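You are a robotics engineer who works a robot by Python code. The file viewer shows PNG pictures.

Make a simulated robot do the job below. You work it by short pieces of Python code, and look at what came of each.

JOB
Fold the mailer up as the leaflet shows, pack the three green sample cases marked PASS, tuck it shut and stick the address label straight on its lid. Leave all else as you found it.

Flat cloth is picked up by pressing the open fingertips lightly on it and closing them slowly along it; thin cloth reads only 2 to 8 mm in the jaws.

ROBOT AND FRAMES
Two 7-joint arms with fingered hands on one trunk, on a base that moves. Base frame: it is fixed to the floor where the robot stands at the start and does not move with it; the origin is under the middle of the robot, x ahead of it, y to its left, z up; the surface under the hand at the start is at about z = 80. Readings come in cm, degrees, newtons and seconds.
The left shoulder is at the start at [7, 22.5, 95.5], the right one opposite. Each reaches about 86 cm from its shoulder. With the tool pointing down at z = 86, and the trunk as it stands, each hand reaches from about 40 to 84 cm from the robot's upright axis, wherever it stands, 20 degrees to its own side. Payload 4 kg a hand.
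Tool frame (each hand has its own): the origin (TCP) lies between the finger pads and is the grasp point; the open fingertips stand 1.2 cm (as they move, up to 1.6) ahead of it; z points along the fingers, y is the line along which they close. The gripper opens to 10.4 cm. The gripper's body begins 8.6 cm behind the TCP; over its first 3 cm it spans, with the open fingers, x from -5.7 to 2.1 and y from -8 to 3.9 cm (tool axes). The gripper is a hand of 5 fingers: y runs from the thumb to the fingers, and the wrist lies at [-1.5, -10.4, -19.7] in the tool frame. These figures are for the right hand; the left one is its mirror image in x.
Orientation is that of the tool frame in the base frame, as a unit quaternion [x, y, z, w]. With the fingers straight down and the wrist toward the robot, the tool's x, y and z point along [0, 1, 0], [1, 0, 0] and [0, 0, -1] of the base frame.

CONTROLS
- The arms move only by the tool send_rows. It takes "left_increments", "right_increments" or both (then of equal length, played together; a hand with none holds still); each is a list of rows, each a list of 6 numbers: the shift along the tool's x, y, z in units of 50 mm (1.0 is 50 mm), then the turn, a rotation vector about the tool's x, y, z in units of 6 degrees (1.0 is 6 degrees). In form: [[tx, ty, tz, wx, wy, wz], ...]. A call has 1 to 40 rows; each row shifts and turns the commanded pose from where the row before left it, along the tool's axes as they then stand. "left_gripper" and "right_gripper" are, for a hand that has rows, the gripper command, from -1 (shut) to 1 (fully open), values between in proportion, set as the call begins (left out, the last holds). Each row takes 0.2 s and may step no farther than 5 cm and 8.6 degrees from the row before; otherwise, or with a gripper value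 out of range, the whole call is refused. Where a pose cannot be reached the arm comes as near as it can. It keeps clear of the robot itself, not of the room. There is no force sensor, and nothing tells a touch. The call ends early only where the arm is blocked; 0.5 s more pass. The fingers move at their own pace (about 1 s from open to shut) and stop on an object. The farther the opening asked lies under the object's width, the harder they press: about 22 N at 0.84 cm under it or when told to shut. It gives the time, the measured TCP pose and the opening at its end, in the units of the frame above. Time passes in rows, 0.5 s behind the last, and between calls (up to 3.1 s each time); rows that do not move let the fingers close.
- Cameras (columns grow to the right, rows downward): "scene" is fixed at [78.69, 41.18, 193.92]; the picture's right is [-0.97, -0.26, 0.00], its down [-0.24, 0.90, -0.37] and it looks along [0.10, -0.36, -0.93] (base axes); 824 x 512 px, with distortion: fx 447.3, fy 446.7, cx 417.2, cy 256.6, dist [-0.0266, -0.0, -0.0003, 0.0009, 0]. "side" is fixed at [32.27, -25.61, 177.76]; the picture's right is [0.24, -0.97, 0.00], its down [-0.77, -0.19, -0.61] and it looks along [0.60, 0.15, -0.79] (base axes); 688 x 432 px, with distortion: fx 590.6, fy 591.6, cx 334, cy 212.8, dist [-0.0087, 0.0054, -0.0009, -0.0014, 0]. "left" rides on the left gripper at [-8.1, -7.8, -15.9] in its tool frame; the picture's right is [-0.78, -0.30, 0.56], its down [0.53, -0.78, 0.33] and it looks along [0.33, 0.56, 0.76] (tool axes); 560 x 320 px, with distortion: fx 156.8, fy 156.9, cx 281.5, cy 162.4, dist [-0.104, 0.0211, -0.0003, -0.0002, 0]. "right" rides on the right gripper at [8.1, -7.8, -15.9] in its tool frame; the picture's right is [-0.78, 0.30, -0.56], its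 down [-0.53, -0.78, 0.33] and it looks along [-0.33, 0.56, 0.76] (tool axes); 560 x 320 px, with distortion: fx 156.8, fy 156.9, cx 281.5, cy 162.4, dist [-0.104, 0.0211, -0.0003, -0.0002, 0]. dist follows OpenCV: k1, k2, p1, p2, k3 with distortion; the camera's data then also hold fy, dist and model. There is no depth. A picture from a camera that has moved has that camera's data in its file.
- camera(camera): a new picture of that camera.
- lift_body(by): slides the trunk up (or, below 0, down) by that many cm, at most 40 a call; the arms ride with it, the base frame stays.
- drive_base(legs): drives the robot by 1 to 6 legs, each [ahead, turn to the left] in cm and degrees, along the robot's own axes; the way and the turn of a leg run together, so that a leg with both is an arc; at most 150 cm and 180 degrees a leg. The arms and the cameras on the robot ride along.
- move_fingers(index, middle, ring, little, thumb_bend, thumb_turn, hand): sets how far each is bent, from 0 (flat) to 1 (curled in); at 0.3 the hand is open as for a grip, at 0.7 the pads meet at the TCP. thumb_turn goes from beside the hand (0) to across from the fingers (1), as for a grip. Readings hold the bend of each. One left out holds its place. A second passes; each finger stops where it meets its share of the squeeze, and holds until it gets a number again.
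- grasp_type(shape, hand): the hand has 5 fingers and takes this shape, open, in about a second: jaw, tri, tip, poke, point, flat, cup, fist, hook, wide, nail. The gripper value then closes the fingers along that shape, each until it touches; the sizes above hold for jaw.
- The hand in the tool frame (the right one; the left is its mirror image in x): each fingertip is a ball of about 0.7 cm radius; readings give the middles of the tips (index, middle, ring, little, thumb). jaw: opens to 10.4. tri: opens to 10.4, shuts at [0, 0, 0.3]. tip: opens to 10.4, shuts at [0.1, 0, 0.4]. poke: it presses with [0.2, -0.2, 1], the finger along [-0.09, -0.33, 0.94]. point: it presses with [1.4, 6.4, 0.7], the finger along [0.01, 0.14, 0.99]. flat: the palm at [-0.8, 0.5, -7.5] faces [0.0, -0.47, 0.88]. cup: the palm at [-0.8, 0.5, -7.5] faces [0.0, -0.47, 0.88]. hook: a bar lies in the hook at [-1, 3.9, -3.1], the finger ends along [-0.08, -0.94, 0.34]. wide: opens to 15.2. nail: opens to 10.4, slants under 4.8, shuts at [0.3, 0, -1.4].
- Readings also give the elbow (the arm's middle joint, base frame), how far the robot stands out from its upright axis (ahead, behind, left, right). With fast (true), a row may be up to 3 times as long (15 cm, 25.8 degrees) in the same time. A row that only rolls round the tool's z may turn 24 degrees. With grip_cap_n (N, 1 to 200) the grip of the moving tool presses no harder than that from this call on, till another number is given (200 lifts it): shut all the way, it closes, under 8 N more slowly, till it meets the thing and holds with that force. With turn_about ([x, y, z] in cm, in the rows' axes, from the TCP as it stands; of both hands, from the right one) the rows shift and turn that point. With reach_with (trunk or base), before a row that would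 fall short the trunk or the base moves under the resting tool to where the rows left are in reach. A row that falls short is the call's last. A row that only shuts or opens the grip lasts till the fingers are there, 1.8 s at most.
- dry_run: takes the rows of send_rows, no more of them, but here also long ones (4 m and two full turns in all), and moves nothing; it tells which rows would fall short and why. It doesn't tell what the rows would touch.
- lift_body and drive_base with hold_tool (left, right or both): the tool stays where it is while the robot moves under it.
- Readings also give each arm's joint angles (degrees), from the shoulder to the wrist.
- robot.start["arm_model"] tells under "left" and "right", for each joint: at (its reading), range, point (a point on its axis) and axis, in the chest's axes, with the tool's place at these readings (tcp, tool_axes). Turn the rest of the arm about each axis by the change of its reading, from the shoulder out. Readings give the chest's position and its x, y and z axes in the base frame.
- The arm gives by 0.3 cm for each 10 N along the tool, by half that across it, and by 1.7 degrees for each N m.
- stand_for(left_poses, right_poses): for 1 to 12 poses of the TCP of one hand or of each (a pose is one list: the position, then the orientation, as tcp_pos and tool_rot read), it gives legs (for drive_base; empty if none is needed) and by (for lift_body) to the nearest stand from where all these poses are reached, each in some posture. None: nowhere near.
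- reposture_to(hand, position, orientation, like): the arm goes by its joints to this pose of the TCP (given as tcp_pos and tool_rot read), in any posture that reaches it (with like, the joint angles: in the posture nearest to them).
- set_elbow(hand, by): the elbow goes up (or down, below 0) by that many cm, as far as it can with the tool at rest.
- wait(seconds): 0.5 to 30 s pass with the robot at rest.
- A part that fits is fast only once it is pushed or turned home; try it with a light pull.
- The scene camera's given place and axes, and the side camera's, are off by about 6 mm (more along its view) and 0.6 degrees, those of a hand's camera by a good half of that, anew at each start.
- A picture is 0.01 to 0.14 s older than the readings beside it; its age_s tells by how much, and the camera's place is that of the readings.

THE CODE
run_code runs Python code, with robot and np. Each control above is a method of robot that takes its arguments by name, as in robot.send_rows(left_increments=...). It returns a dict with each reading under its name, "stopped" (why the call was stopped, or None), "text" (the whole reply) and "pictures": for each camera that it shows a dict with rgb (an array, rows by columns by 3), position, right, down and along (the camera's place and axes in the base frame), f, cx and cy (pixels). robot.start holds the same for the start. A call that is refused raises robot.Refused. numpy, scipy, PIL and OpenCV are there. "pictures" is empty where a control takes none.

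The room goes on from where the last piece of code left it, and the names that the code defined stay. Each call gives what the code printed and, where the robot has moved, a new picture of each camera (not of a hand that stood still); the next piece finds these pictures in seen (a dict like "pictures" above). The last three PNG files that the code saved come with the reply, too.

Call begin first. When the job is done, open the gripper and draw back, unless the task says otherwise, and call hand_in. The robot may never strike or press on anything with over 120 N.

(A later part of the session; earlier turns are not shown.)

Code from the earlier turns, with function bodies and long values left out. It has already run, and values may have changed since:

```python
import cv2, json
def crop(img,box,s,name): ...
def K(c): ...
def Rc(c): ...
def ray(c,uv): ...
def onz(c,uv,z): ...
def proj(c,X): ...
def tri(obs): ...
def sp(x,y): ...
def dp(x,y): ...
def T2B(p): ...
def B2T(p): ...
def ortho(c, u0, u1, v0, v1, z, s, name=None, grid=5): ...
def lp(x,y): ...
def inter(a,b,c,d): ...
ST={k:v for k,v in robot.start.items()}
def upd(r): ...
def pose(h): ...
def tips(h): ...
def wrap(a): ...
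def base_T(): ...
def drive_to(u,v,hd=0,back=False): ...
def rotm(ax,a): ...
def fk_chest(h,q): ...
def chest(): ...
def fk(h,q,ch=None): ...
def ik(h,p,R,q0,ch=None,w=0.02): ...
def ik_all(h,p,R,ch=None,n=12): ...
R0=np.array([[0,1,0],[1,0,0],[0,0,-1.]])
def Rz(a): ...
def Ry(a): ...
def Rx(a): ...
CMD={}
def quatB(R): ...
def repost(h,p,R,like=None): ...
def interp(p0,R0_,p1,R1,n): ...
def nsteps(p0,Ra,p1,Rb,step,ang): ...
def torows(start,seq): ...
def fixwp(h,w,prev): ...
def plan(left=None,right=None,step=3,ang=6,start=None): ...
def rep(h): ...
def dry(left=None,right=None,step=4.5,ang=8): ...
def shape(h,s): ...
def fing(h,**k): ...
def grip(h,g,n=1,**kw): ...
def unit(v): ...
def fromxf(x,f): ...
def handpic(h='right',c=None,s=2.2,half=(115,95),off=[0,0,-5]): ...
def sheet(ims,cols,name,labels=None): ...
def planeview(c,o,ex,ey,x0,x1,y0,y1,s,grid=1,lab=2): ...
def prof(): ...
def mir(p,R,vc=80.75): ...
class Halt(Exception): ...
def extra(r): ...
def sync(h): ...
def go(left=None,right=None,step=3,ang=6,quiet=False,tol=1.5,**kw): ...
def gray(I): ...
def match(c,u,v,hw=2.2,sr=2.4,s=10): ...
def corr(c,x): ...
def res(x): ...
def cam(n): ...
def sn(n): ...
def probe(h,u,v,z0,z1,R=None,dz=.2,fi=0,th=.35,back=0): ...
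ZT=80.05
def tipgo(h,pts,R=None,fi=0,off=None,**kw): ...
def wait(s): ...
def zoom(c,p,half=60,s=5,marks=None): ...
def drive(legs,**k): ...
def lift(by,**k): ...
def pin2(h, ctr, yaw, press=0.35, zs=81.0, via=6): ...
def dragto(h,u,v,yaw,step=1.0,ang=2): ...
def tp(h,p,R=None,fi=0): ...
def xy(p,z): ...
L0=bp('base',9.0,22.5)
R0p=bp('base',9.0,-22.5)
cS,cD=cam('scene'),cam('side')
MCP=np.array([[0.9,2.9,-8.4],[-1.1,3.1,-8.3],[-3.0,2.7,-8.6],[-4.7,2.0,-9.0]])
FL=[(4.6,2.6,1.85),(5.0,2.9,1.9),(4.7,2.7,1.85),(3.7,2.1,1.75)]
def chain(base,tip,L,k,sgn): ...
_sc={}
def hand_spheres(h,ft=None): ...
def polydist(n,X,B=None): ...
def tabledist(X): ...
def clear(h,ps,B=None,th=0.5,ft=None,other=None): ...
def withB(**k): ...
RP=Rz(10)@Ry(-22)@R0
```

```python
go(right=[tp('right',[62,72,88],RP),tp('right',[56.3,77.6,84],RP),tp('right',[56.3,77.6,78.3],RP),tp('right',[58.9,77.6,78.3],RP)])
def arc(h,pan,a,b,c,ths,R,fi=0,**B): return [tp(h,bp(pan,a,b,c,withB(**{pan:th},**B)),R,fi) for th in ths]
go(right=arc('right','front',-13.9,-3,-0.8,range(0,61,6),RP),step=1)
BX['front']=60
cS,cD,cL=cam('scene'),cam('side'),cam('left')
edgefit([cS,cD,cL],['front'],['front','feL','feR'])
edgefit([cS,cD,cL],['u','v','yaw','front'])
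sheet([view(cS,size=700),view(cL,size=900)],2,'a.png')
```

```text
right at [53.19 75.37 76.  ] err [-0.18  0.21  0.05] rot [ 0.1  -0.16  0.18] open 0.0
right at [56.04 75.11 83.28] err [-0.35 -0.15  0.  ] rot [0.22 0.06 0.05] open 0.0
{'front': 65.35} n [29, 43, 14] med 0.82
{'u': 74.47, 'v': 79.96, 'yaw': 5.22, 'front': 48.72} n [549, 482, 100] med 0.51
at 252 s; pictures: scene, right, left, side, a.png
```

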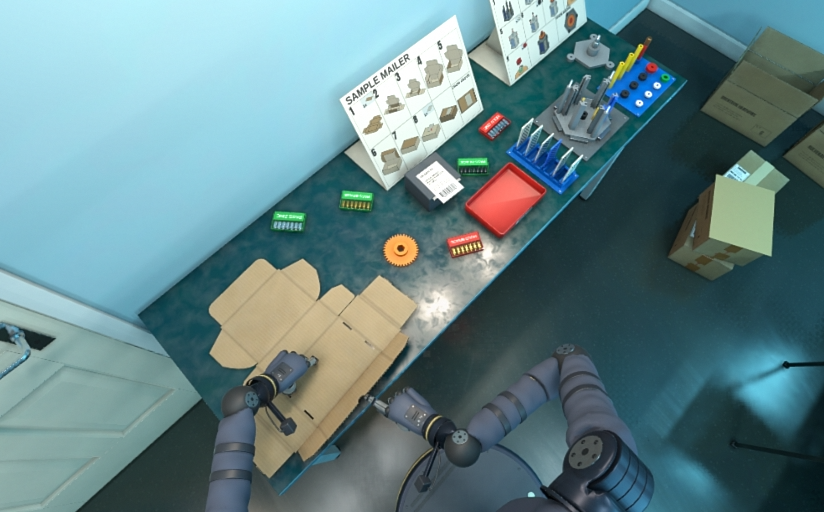

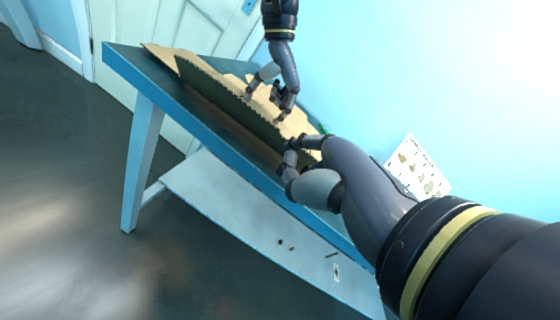

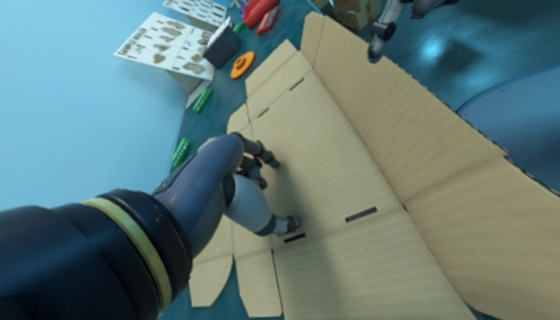

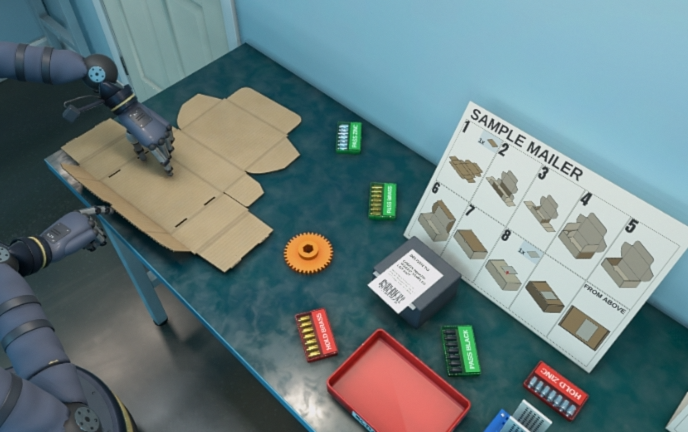

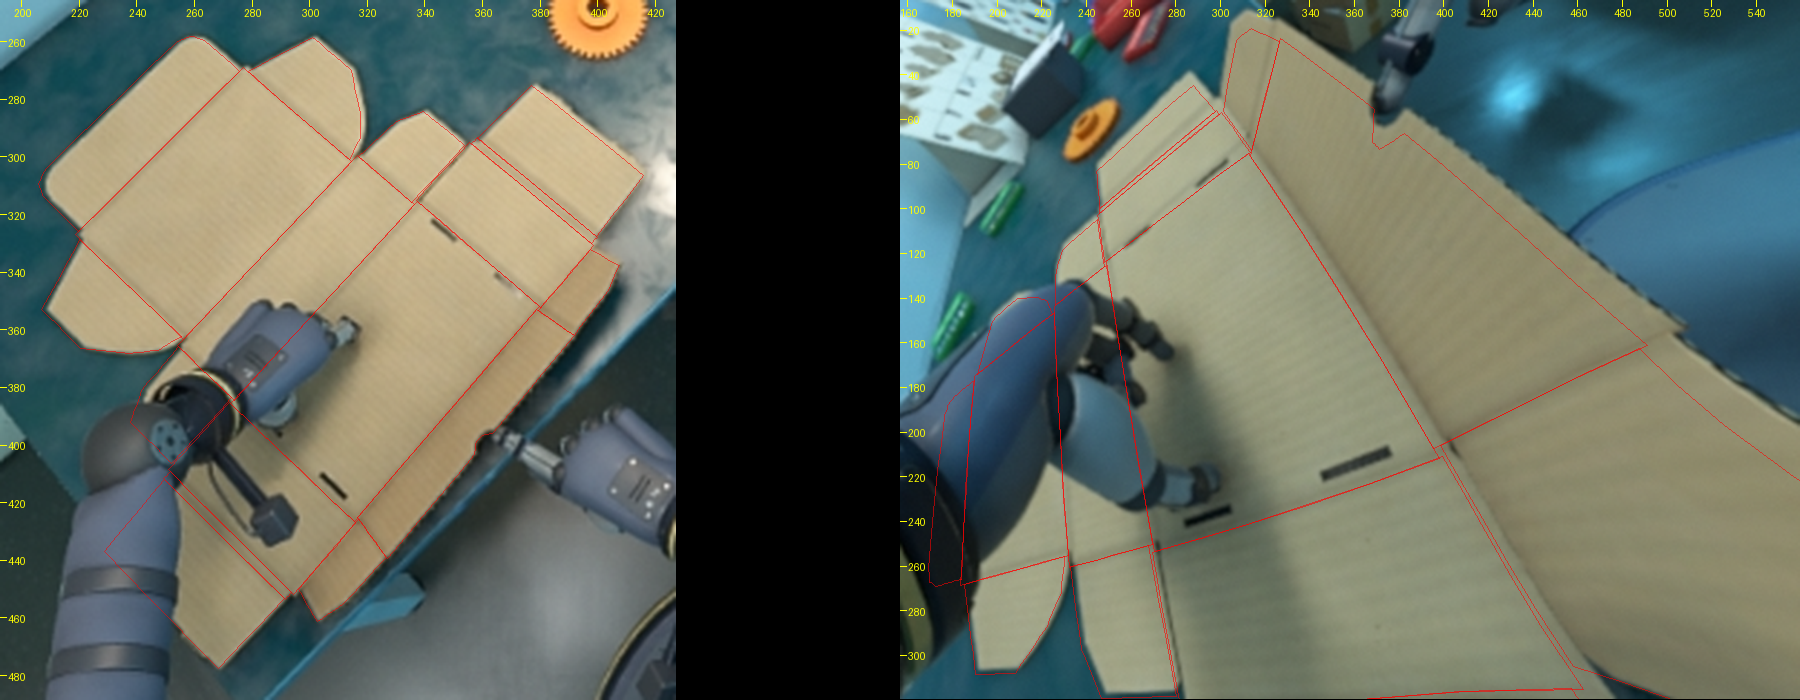

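```python
cR=cam('right')
BX['pitch']=0;BX['roll']=0
edgefit([cS,cD,cL,cR],['u','v','z','yaw','front','pitch','back'],rng=(6,6,4,3,2,2))
print(tips('left')[[0,4]],tips('right')[0],ST['left_fingertips'],ST['right_fingertips'][0])
sheet([view(cR,size=900),view(cL,size=900)],2,'a.png')
view(cR,over=False,size=1200).save('b.png')
```

```text
{'u': 74.21, 'v': 79.69, 'z': 81.04, 'yaw': 5.38, 'front': 45.9, 'pitch': 3.03, 'back': 2.61} n [684, 522, 239, 268] med 0.7
[[77.69 81.36 81.31]
 [76.29 89.37 81.42]] [61.74 77.57 85.79] [[0.04, 4.08, 0.43], [0.94, -0.3, -4.75], [2.44, -0.73, -5.61], [3.69, -0.88, -6.17], [0.07, -4.05, 0.21]] [1.43, 6.54, -0.06]
at 252 s; pictures: a.png, b.png
```

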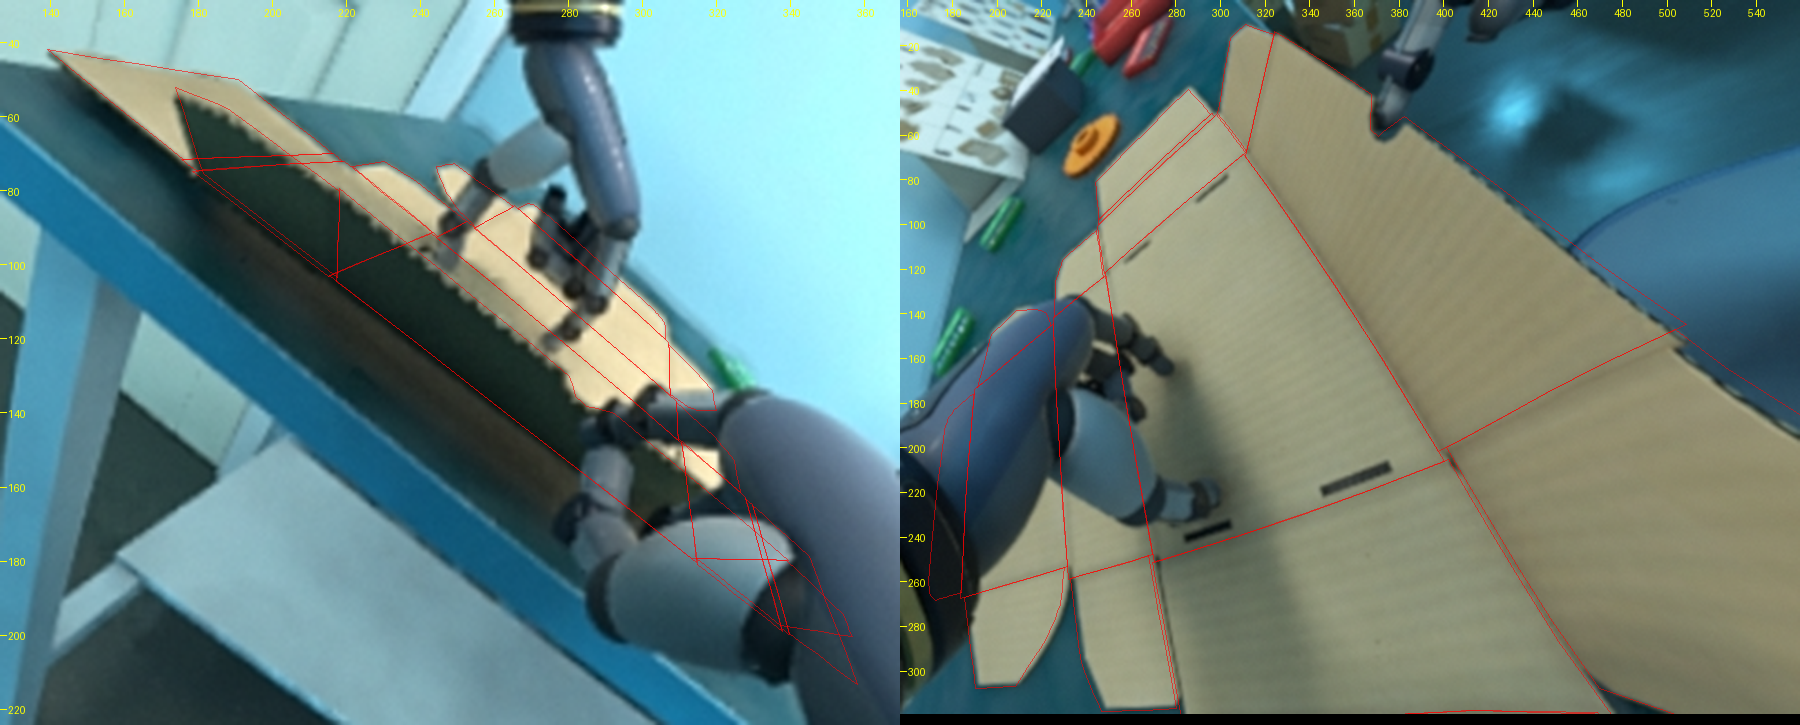

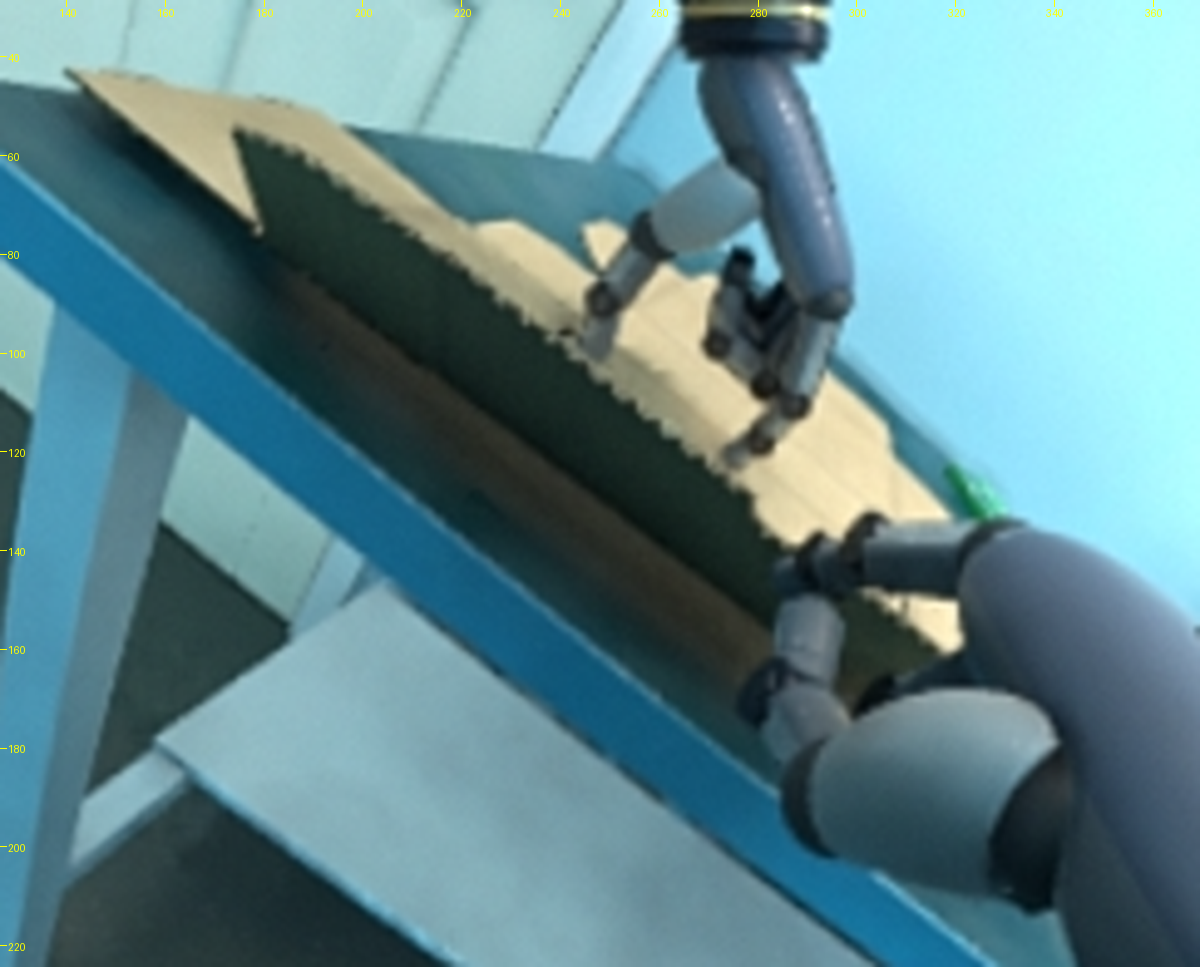

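```python
t=tips('right')[0]
go(right=[tp('right',t+[-1.5,0,-2]),tp('right',t+[-3,0,-4.2])],step=.8)
BX.update(z=80.3,pitch=0,back=0,front=25)
cS,cD,cL,cR=[cam(n) for n in('scene','side','left','right')]
edgefit([cS,cD,cL],['u','v','yaw'],[n for n in PAN if n not in('front','feL','feR')])
def scan(cs,key,vals,panels):
    # score of edge strength along the free outline for each trial angle
    G=[cv2.GaussianBlur(c['rgb'].astype(np.float32),(0,0),0.7) for c in cs]; sc=[]
    for v in vals:
        B=withB(**{key:v}); tot=0
        for n in panels:
            Q=poly(n,B); A=np.vstack([np.linspace(Q[i],Q[(i+1)%len(Q)],max(2,int(np.linalg.norm(np.array(PAN[n][2][i])-PAN[n][2][(i+1)%len(Q)])/.5)))[:] for i in range(len(Q))])
            for c,g in zip(cs,G):
                uv=proj(c,T2B(A)); tg=np.gradient(uv,axis=0); nn=np.c_[-tg[:,1],tg[:,0]]; nn/=np.linalg.norm(nn,axis=1,keepdims=True)+1e-9
                a=(uv+1.2*nn).astype(np.float32);b=(uv-1.2*nn).astype(np.float32)
                d=cv2.remap(g,a[:,:1].copy(),a[:,1:].copy(),cv2.INTER_LINEAR,borderMode=cv2.BORDER_REPLICATE)-cv2.remap(g,b[:,:1].copy(),b[:,1:].copy(),cv2.INTER_LINEAR,borderMode=cv2.BORDER_REPLICATE)
                tot+=np.minimum(np.abs(d).mean(-1),25).sum()
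        sc.append(tot)
    sc=np.array(sc); BX[key]=float(vals[int(sc.argmax())]); print(key,BX[key],'peak/median %.2f'%(sc.max()/np.median(sc)))
scan([cS,cD,cL,cR],'front',np.arange(0,50,1.),['front','feL','feR'])
print(tips('left')[[0,4]],tips('right')[0])
sheet([view(cR,size=800),view(cL,size=800)],2,'a.png')
```

```text
right at [52.62 74.98 79.3 ] err [-0.42 -0.13  0.22] rot [ 0.2  -0.21  0.2 ] open 9.59
{'u': 74.23, 'v': 80.0, 'yaw': 4.82} n [492, 418, 150] med 0.73
front 24.0 peak/median 1.59
[[77.64 81.35 81.08]
 [76.1  89.43 81.16]] [58.16 77.44 81.64]
at 255 s; pictures: scene, right, left, side, a.png
```

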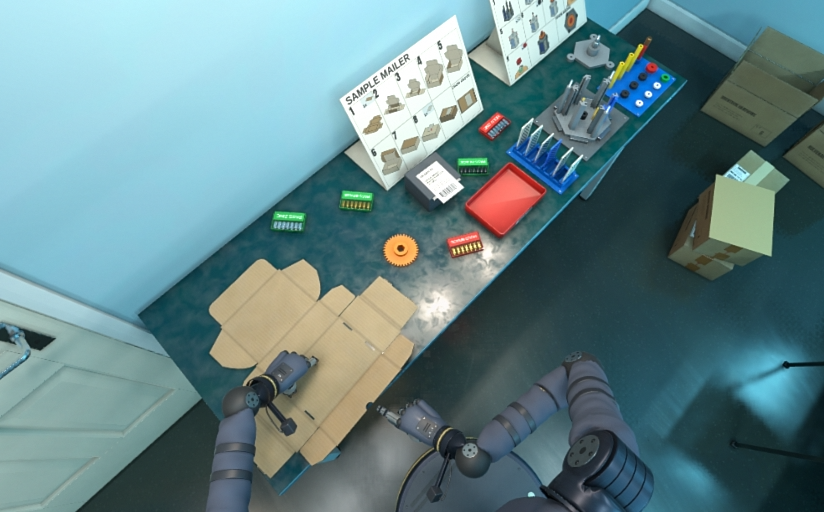

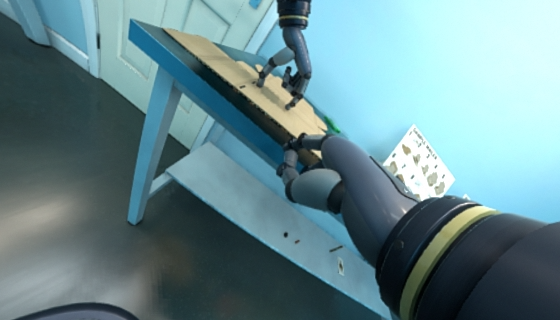

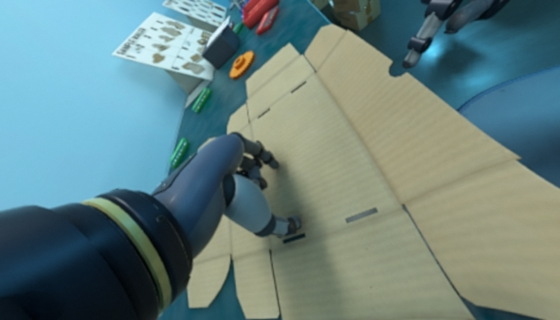

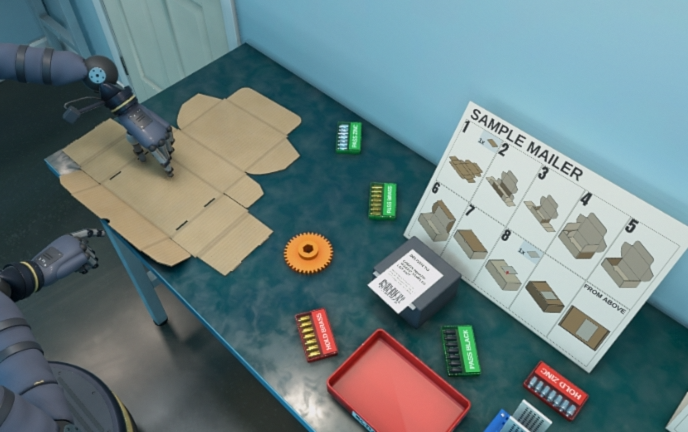

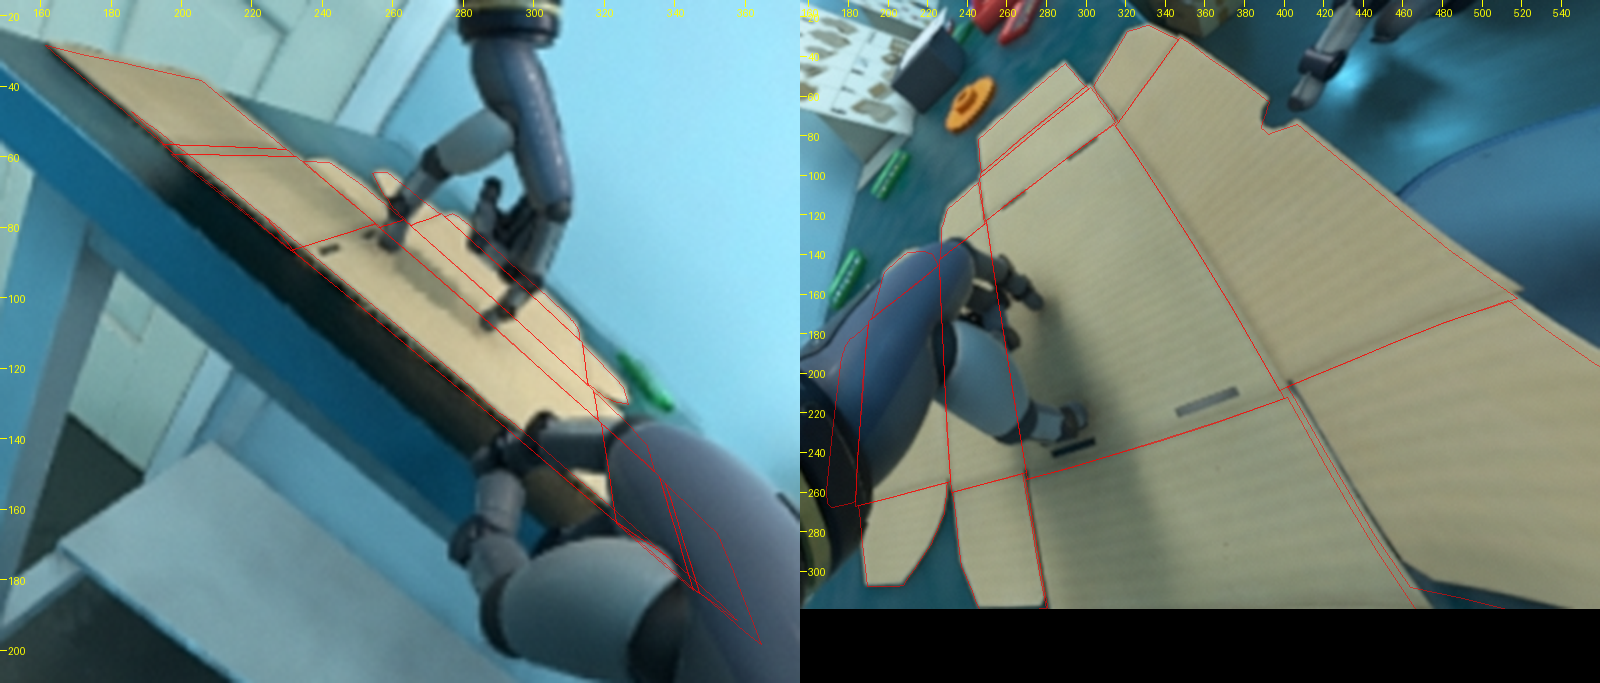

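```python
go(left=[CMD['left'][0]+[0,0,3]])
grip('left',1,n=5); print(ST['left_fingertips'])
def pinpose(h,ctr,yaw,roll=0,press=.5,zs=81.0):
    ft=np.array(ST[h+'_fingertips']); d=ft[0]-ft[4]; mid=(ft[0]+ft[4])/2
    R=Rz(yaw)@Rx(roll)@R0@Rx(-np.degrees(np.arctan2(d[2],d[1])))@Rz(np.degrees(np.arctan2(d[0],d[1])))
    return np.array([ctr[0],ctr[1],zs-press])-R@mid,R
def pin(h,ps,via=3):
    p,R=ps
    if via: go(**{h:[(p+[0,0,via],R)]},quiet=True)
    go(**{h:[(p+[0,0,1.5],R)]},quiet=True); go(**{h:[(p,R)]},step=.4,quiet=True); print(h,'pin',tips(h)[[0,4]].ravel(),'err',pose(h)[0]-p)
PL=pinpose('left',bp('base',-2.3,2.5),-90+BX['yaw'],roll=-15,press=.9)
print(PL[1].round(2))
RP=Rz(12)@Ry(-22)@R0
for th in(30,60,90,110,120,130):
    B=withB(front=th); t=bp('front',-13.6,2.7,-0.8,B); print(th,t,clear('right',tp('right',t,RP),B,other=PL),{k:v for k,v in clear('left',PL,B).items() if k[1] not in('base','table')})
dry(left=[(PL[0]+[0,0,3],PL[1]),PL])
```

```text
left at [76.75 85.49 83.89] err [ 0.02  0.02 -0.02] rot [-0.21  0.22  0.07] open 6.8
[[0.05, 5.75, 0.21], [0.94, -0.3, -4.75], [2.44, -0.73, -5.61], [3.69, -0.88, -6.17], [0.04, -5.99, 0.09]]
[[ 0.96  0.09 -0.26]
 [ 0.08 -1.   -0.03]
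 [-0.26  0.01 -0.97]]
30 [60.88 81.59 82.71] {('index3', 'front'): -0.5, ('index2', 'front'): -0.4} {}
60 [62.85 81.75 85.27] {('index3', 'front'): 0.0, ('index2', 'front'): 0.3} {}
90 [65.84 82.   86.5 ] {('index3', 'front'): 0.0} {}
110 [68.   82.19 86.4 ] {('index3', 'front'): 0.0} {}
120 [69.03 82.27 86.07] {('index3', 'front'): 0.0} {}
130 [69.99 82.35 85.56] {('index3', 'front'): -0.0} {('thumb1', 'front'): 0.0, ('thumb2', 'front'): 0.3, ('index1', 'front'): 0.3}
every row is in reach
left fingertips at the last pose, as now bent (base frame): [[100.7, 30.0, 80.1], [105.2, 34.7, 84.5], [107.0, 34.3, 85.0], [108.3, 33.9, 85.1], [105.7, 40.7, 80.0]]
at 262 s; pictures: scene, left, side
```

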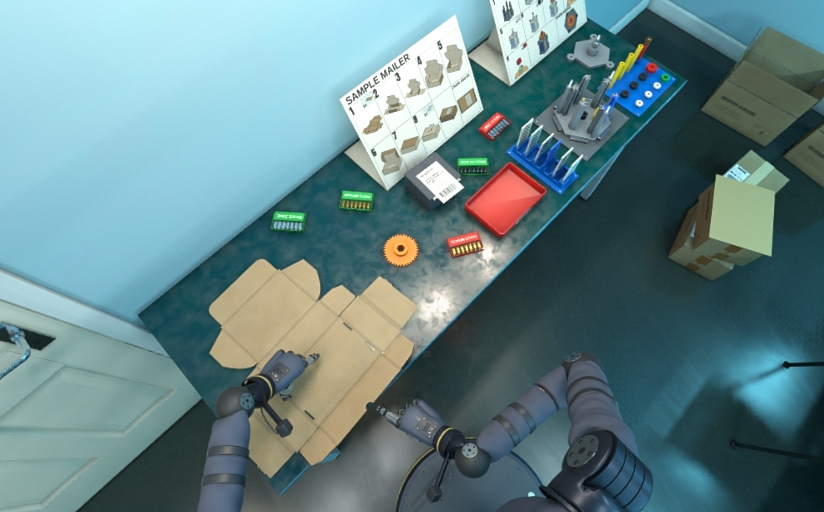

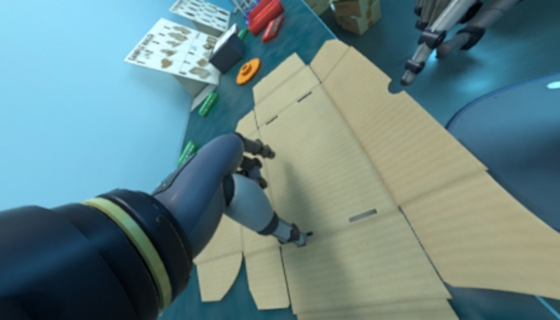

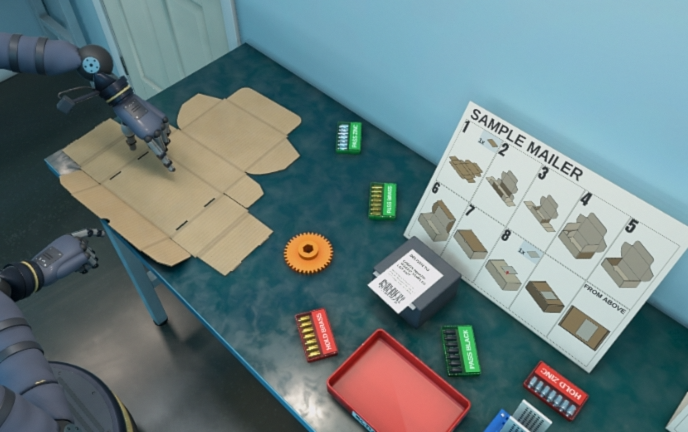

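```python
pin('left',PL)
print(ST['left_fingertips'])
go(right=[tp('right',bp('front',-15.5,2.7,-2.2),RP),tp('right',bp('front',-13.8,2.7,-1.6),RP)],step=1.5)
go(right=arc('right','front',-13.6,2.7,-0.8,range(26,91,8),RP),step=1)
BX['front']=88
def cams(ns=('scene','side','left','right')):
    global cS,cD,cL,cR
    out=[cam(n) for n in ns]
    for n,c in zip(ns,out): globals()[{'scene':'cS','side':'cD','left':'cL','right':'cR'}[n]]=c
    return out
CS=cams()
edgefit(CS,['u','v','yaw','front'])
print(tips('left')[[0,4]],tips('right')[0])
sheet([view(cS,size=700),view(cL,size=800)],2,'a.png')
```

```text
left pin [72.22 76.05 80.95 71.17 88.01 81.04] err [ 0.05 -0.23  0.84]
[[-0.03, 5.92, 0.19], [0.94, -0.3, -4.75], [2.44, -0.73, -5.61], [3.69, -0.88, -6.17], [-0.09, -6.09, 0.06]]
right at [54.57 79.09 79.37] err [-0.29  0.11  0.24] rot [-0.04 -0.31 -0.01] open 9.59
right at [60.28 79.56 84.35] err [-0.33  0.08  0.1 ] rot [-0.08 -0.07  0.16] open 9.59
{'u': 74.16, 'v': 79.88, 'yaw': 5.05, 'front': 90.59} n [489, 465, 203, 161] med 0.75
[[72.04 76.75 80.83]
 [71.22 87.85 81.04]] [65.71 82.18 86.69]
at 277 s; pictures: scene, right, left, side, a.png
```

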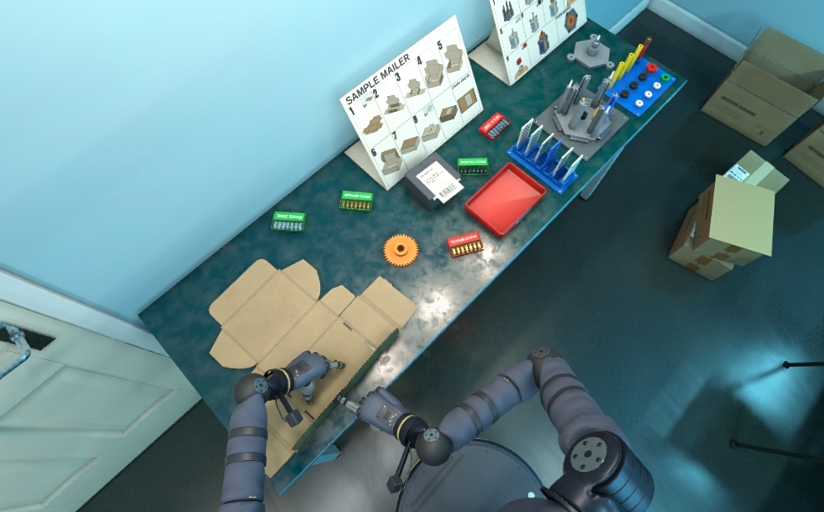

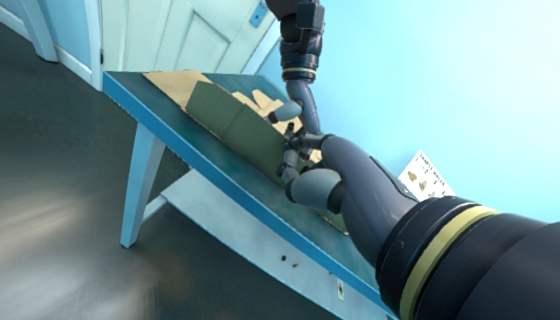

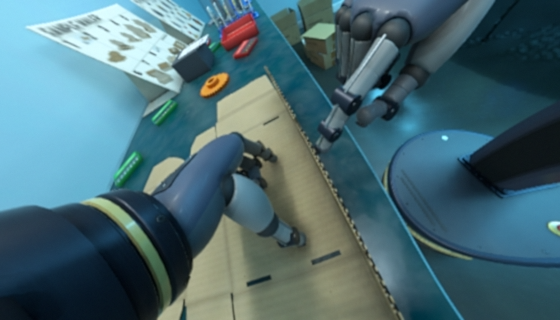

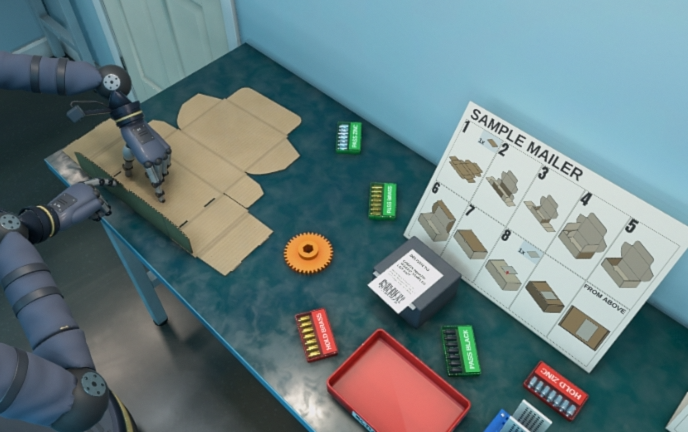

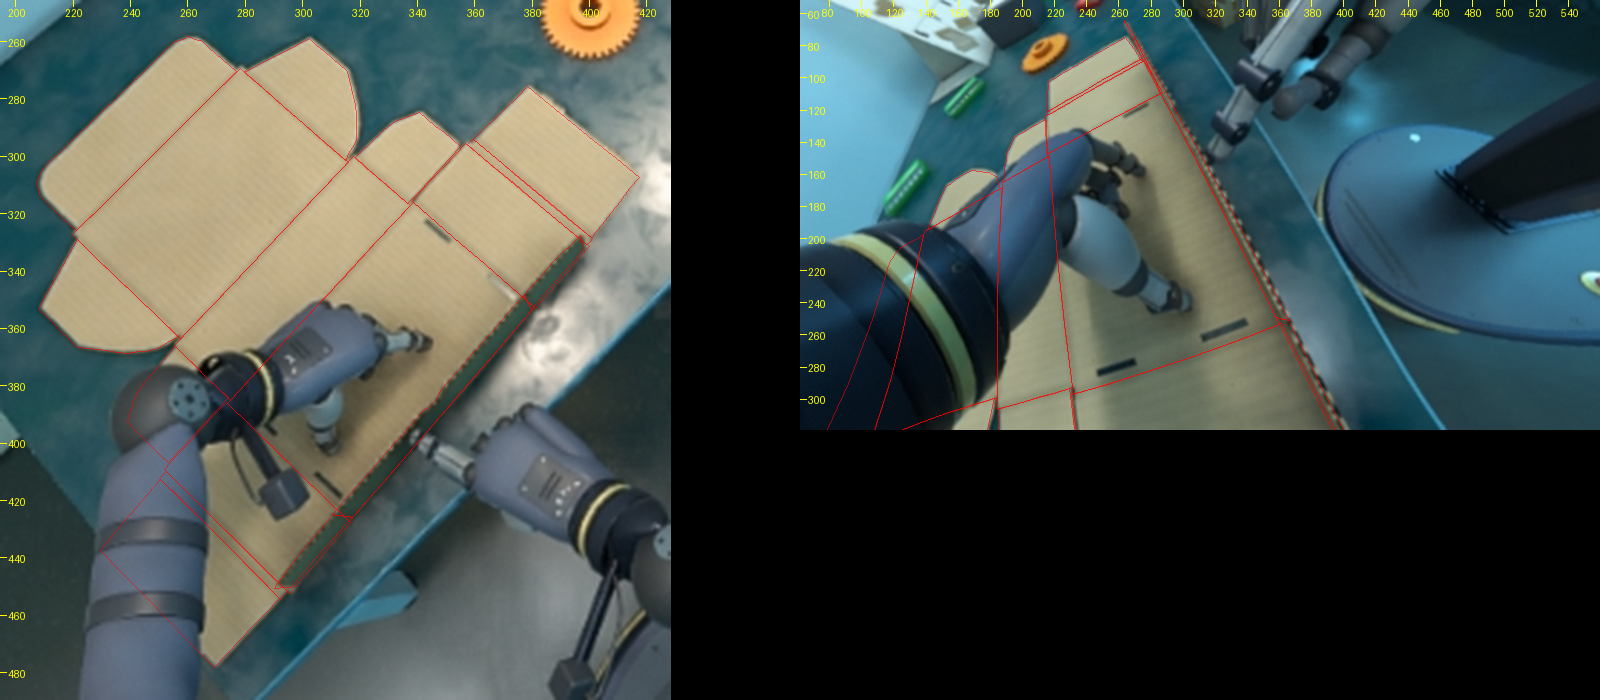

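```python
go(right=arc('right','front',-13.6,2.7,-0.8,range(96,115,6),RP),step=1)
BX['front']=114; CS=cams(); edgefit(CS,['front'],['front','feL','feR'])
go(right=arc('right','front',-13.6,2.7,-0.8,[100,85,70],RP)+[tp('right',bp('base',-12,2.7,7),RP)],step=1.5)
CS=cams(); scan(CS,'front',np.arange(70,110,1.),['front','feL','feR']); edgefit(CS,['u','v','yaw','front'])
wait(10); CS=cams(); edgefit(CS,['front'],['front','feL','feR'])
```

```text
right at [62.45 79.43 84.14] err [-0.44 -0.04  0.19] rot [-0.02 -0.12  0.42] open 9.59
{'front': 110.71} n [69, 56, 34, 27] med 0.51
right at [56.63 78.95 84.95] err [-0.    0.02  0.06] rot [-0.09 -0.16 -0.01] open 9.59
front 81.0 peak/median 1.50
{'u': 74.16, 'v': 79.92, 'yaw': 5.02, 'front': 80.85} n [604, 499, 245, 177] med 0.52
{'front': 80.81} n [132, 62, 81, 23] med 0.48
at 302 s; pictures: scene, right, side
```

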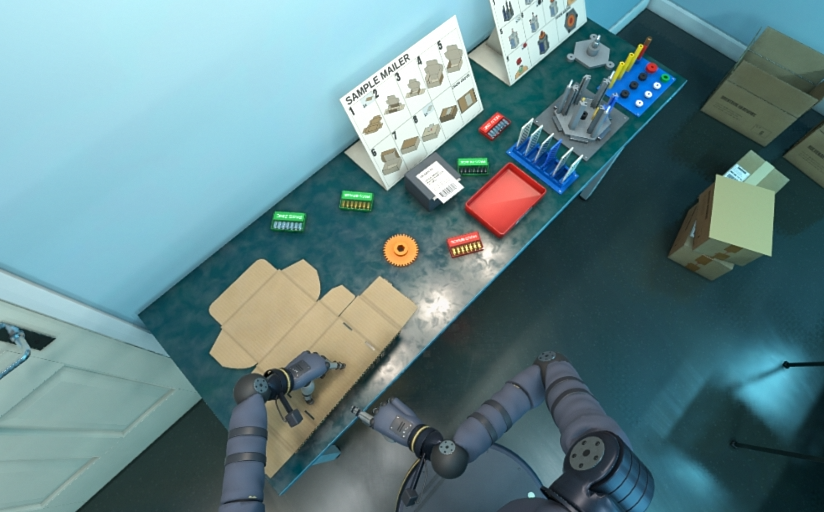

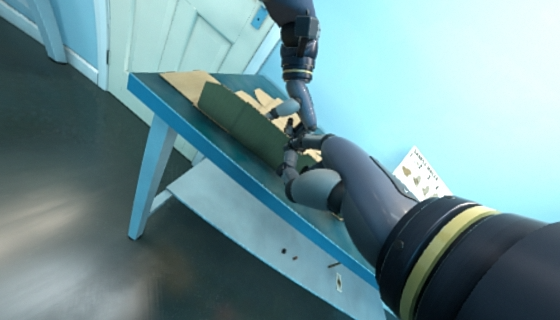

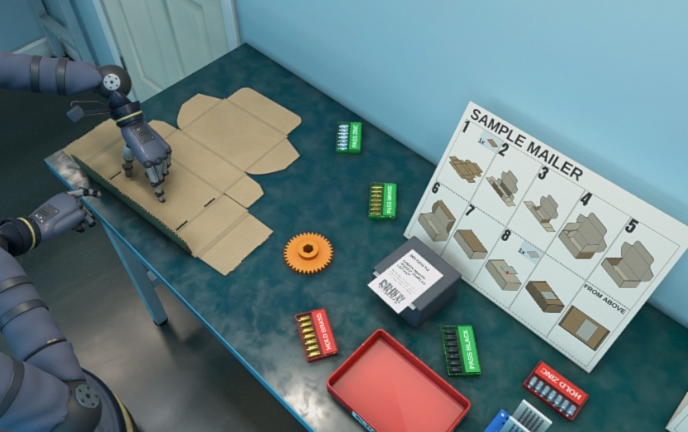

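```python
go(right=arc('right','front',-13.6,2.7,-0.8,[75,90,100,110,116,121,125],RP),step=1)
BX['front']=122; CS=cams(); edgefit(CS,['front'],['front','feL','feR'])
go(right=arc('right','front',-13.6,2.7,-0.8,[110,100,85,70],RP)+[tp('right',bp('base',-12,2.7,7),RP)],step=1.5)
CS=cams(); scan(CS,'front',np.arange(70,110,1.),['front','feL','feR']); edgefit(CS,['u','v','yaw','front'])
```

```text
right at [63.86 79.53 83.68] err [-0.24 -0.11  0.25] rot [ 0.08 -0.27  0.18] open 9.59
{'front': 121.67} n [76, 63, 30, 57] med 0.5
right at [56.66 79.04 85.04] err [-0.05  0.03 -0.07] rot [-0.02 -0.22  0.16] open 9.59
front 80.0 peak/median 1.54
{'u': 74.19, 'v': 79.92, 'yaw': 5.0, 'front': 79.43} n [573, 484, 249, 202] med 0.73
at 315 s; pictures: scene, side
```

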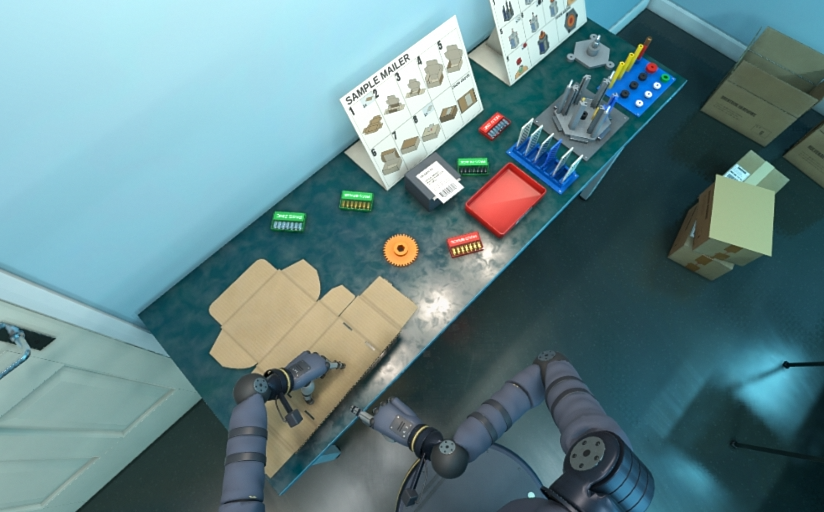

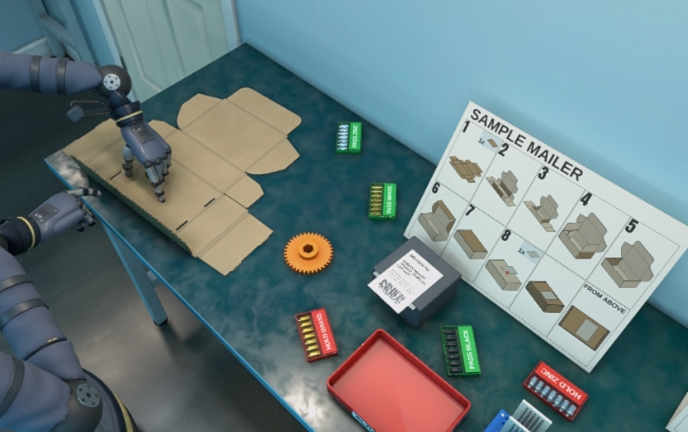

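```python
go(right=arc('right','front',-13.6,2.7,-0.8,[75,90,100,110,116,121,126,129],RP),step=1)
wait(20)
BX['front']=125; CS=cams(); edgefit(CS,['front'],['front','feL','feR'])
go(right=arc('right','front',-13.6,2.7,-0.8,[120,110,100,92,85,78,70],RP)+[tp('right',bp('base',-12,2.7,7),RP)],step=.5)
CS=cams(); scan(CS,'front',np.arange(70,110,1.),['front','feL','feR']); edgefit(CS,['u','v','yaw','front'])
sheet([view(cR,size=800),view(cL,size=800)],2,'a.png')
```

```text
right at [64.62 79.83 83.93] err [-0.23 -0.09  0.24] rot [ 0.08 -0.27  0.18] open 0.0
{'front': 122.86} n [70, 64, 38, 55] med 0.85
right at [56.33 78.96 85.13] err [-0.19 -0.04  0.07] rot [ 0.03 -0.12  0.18] open 9.6
front 73.0 peak/median 1.62
{'u': 74.07, 'v': 79.86, 'yaw': 5.11, 'front': 74.51} n [528, 536, 248, 242] med 0.76
at 351 s; pictures: scene, left, side, a.png
```

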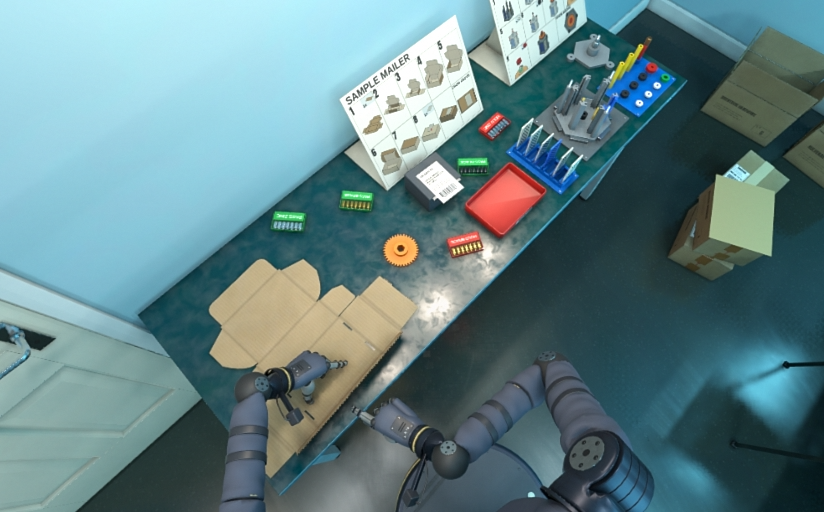

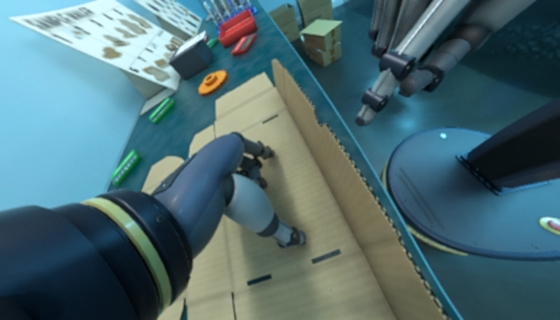

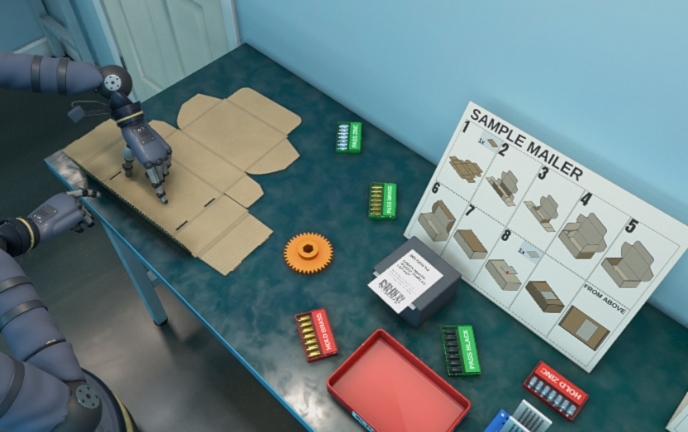

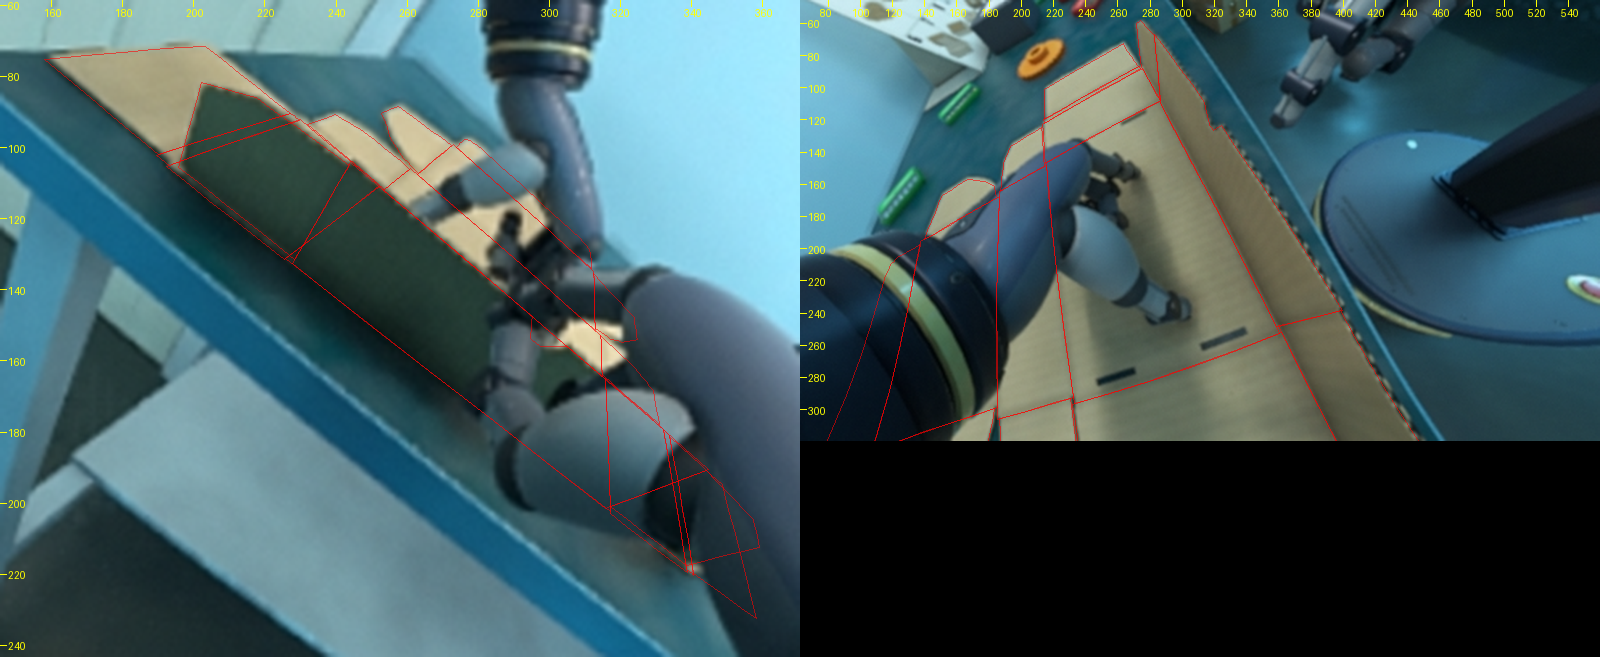

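```python
CS=cams(); edgefit(CS,['front'],['front','feL','feR'])
go(right=arc('right','front',-13.6,2.7,-0.8,[70,90,105,118],RP)+[tp('right',bp('base',-9,2.7,8.0),RP),tp('right',bp('base',-12,2.7,8),RP)],step=4.5)
CS=cams(); scan(CS,'front',np.arange(65,110,1.),['front','feL','feR']); edgefit(CS,['u','v','yaw','front'])
wait(20); CS=cams(); edgefit(CS,['front'],['front','feL','feR'])
print(tips('left')[[0,4]])
```

```text
{'front': 74.51} n [78, 103, 85, 25] med 0.5
right at [56.42 78.96 86.09] err [-0.14 -0.03  0.12] rot [ 0.09 -0.37 -0.08] open 9.6
front 84.0 peak/median 1.56
{'u': 74.07, 'v': 79.82, 'yaw': 5.14, 'front': 85.3} n [541, 464, 244, 206] med 0.74
{'front': 85.21} n [62, 56, 82, 25] med 0.49
[[72.33 75.96 80.86]
 [71.35 87.83 81.02]]
at 384 s; pictures: scene, right, side
```

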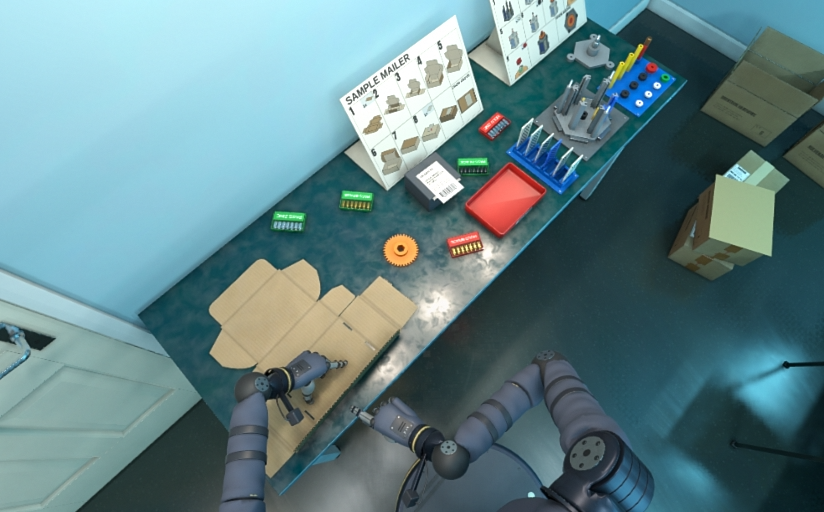

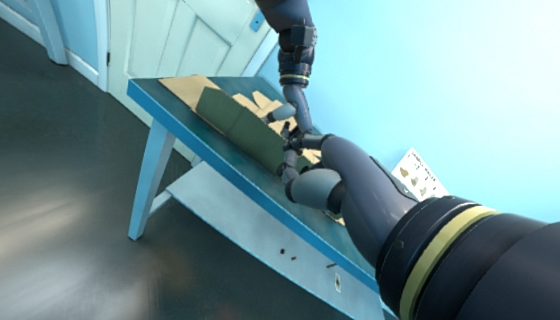

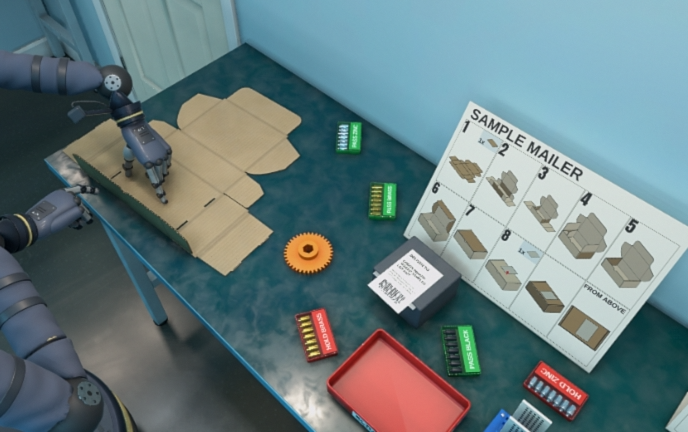

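```python
go(right=arc('right','front',-13.6,2.7,-0.8,[80,100,115,126],RP)+[tp('right',bp('base',-7.5,2.7,8.2),RP),tp('right',bp('base',-12,2.7,8.5),RP)],step=4.9)
CS=cams(); scan(CS,'front',np.arange(65,110,1.),['front','feL','feR']); edgefit(CS,['u','v','yaw','front'])
```

```text
right at [56.53 78.78 86.61] err [-0.01 -0.07  0.18] rot [ 0.09 -0.37 -0.08] open 9.6
front 85.0 peak/median 1.58
{'u': 74.07, 'v': 79.86, 'yaw': 5.14, 'front': 85.56} n [510, 463, 251, 255] med 0.75
at 391 s; pictures: scene, right, side
```

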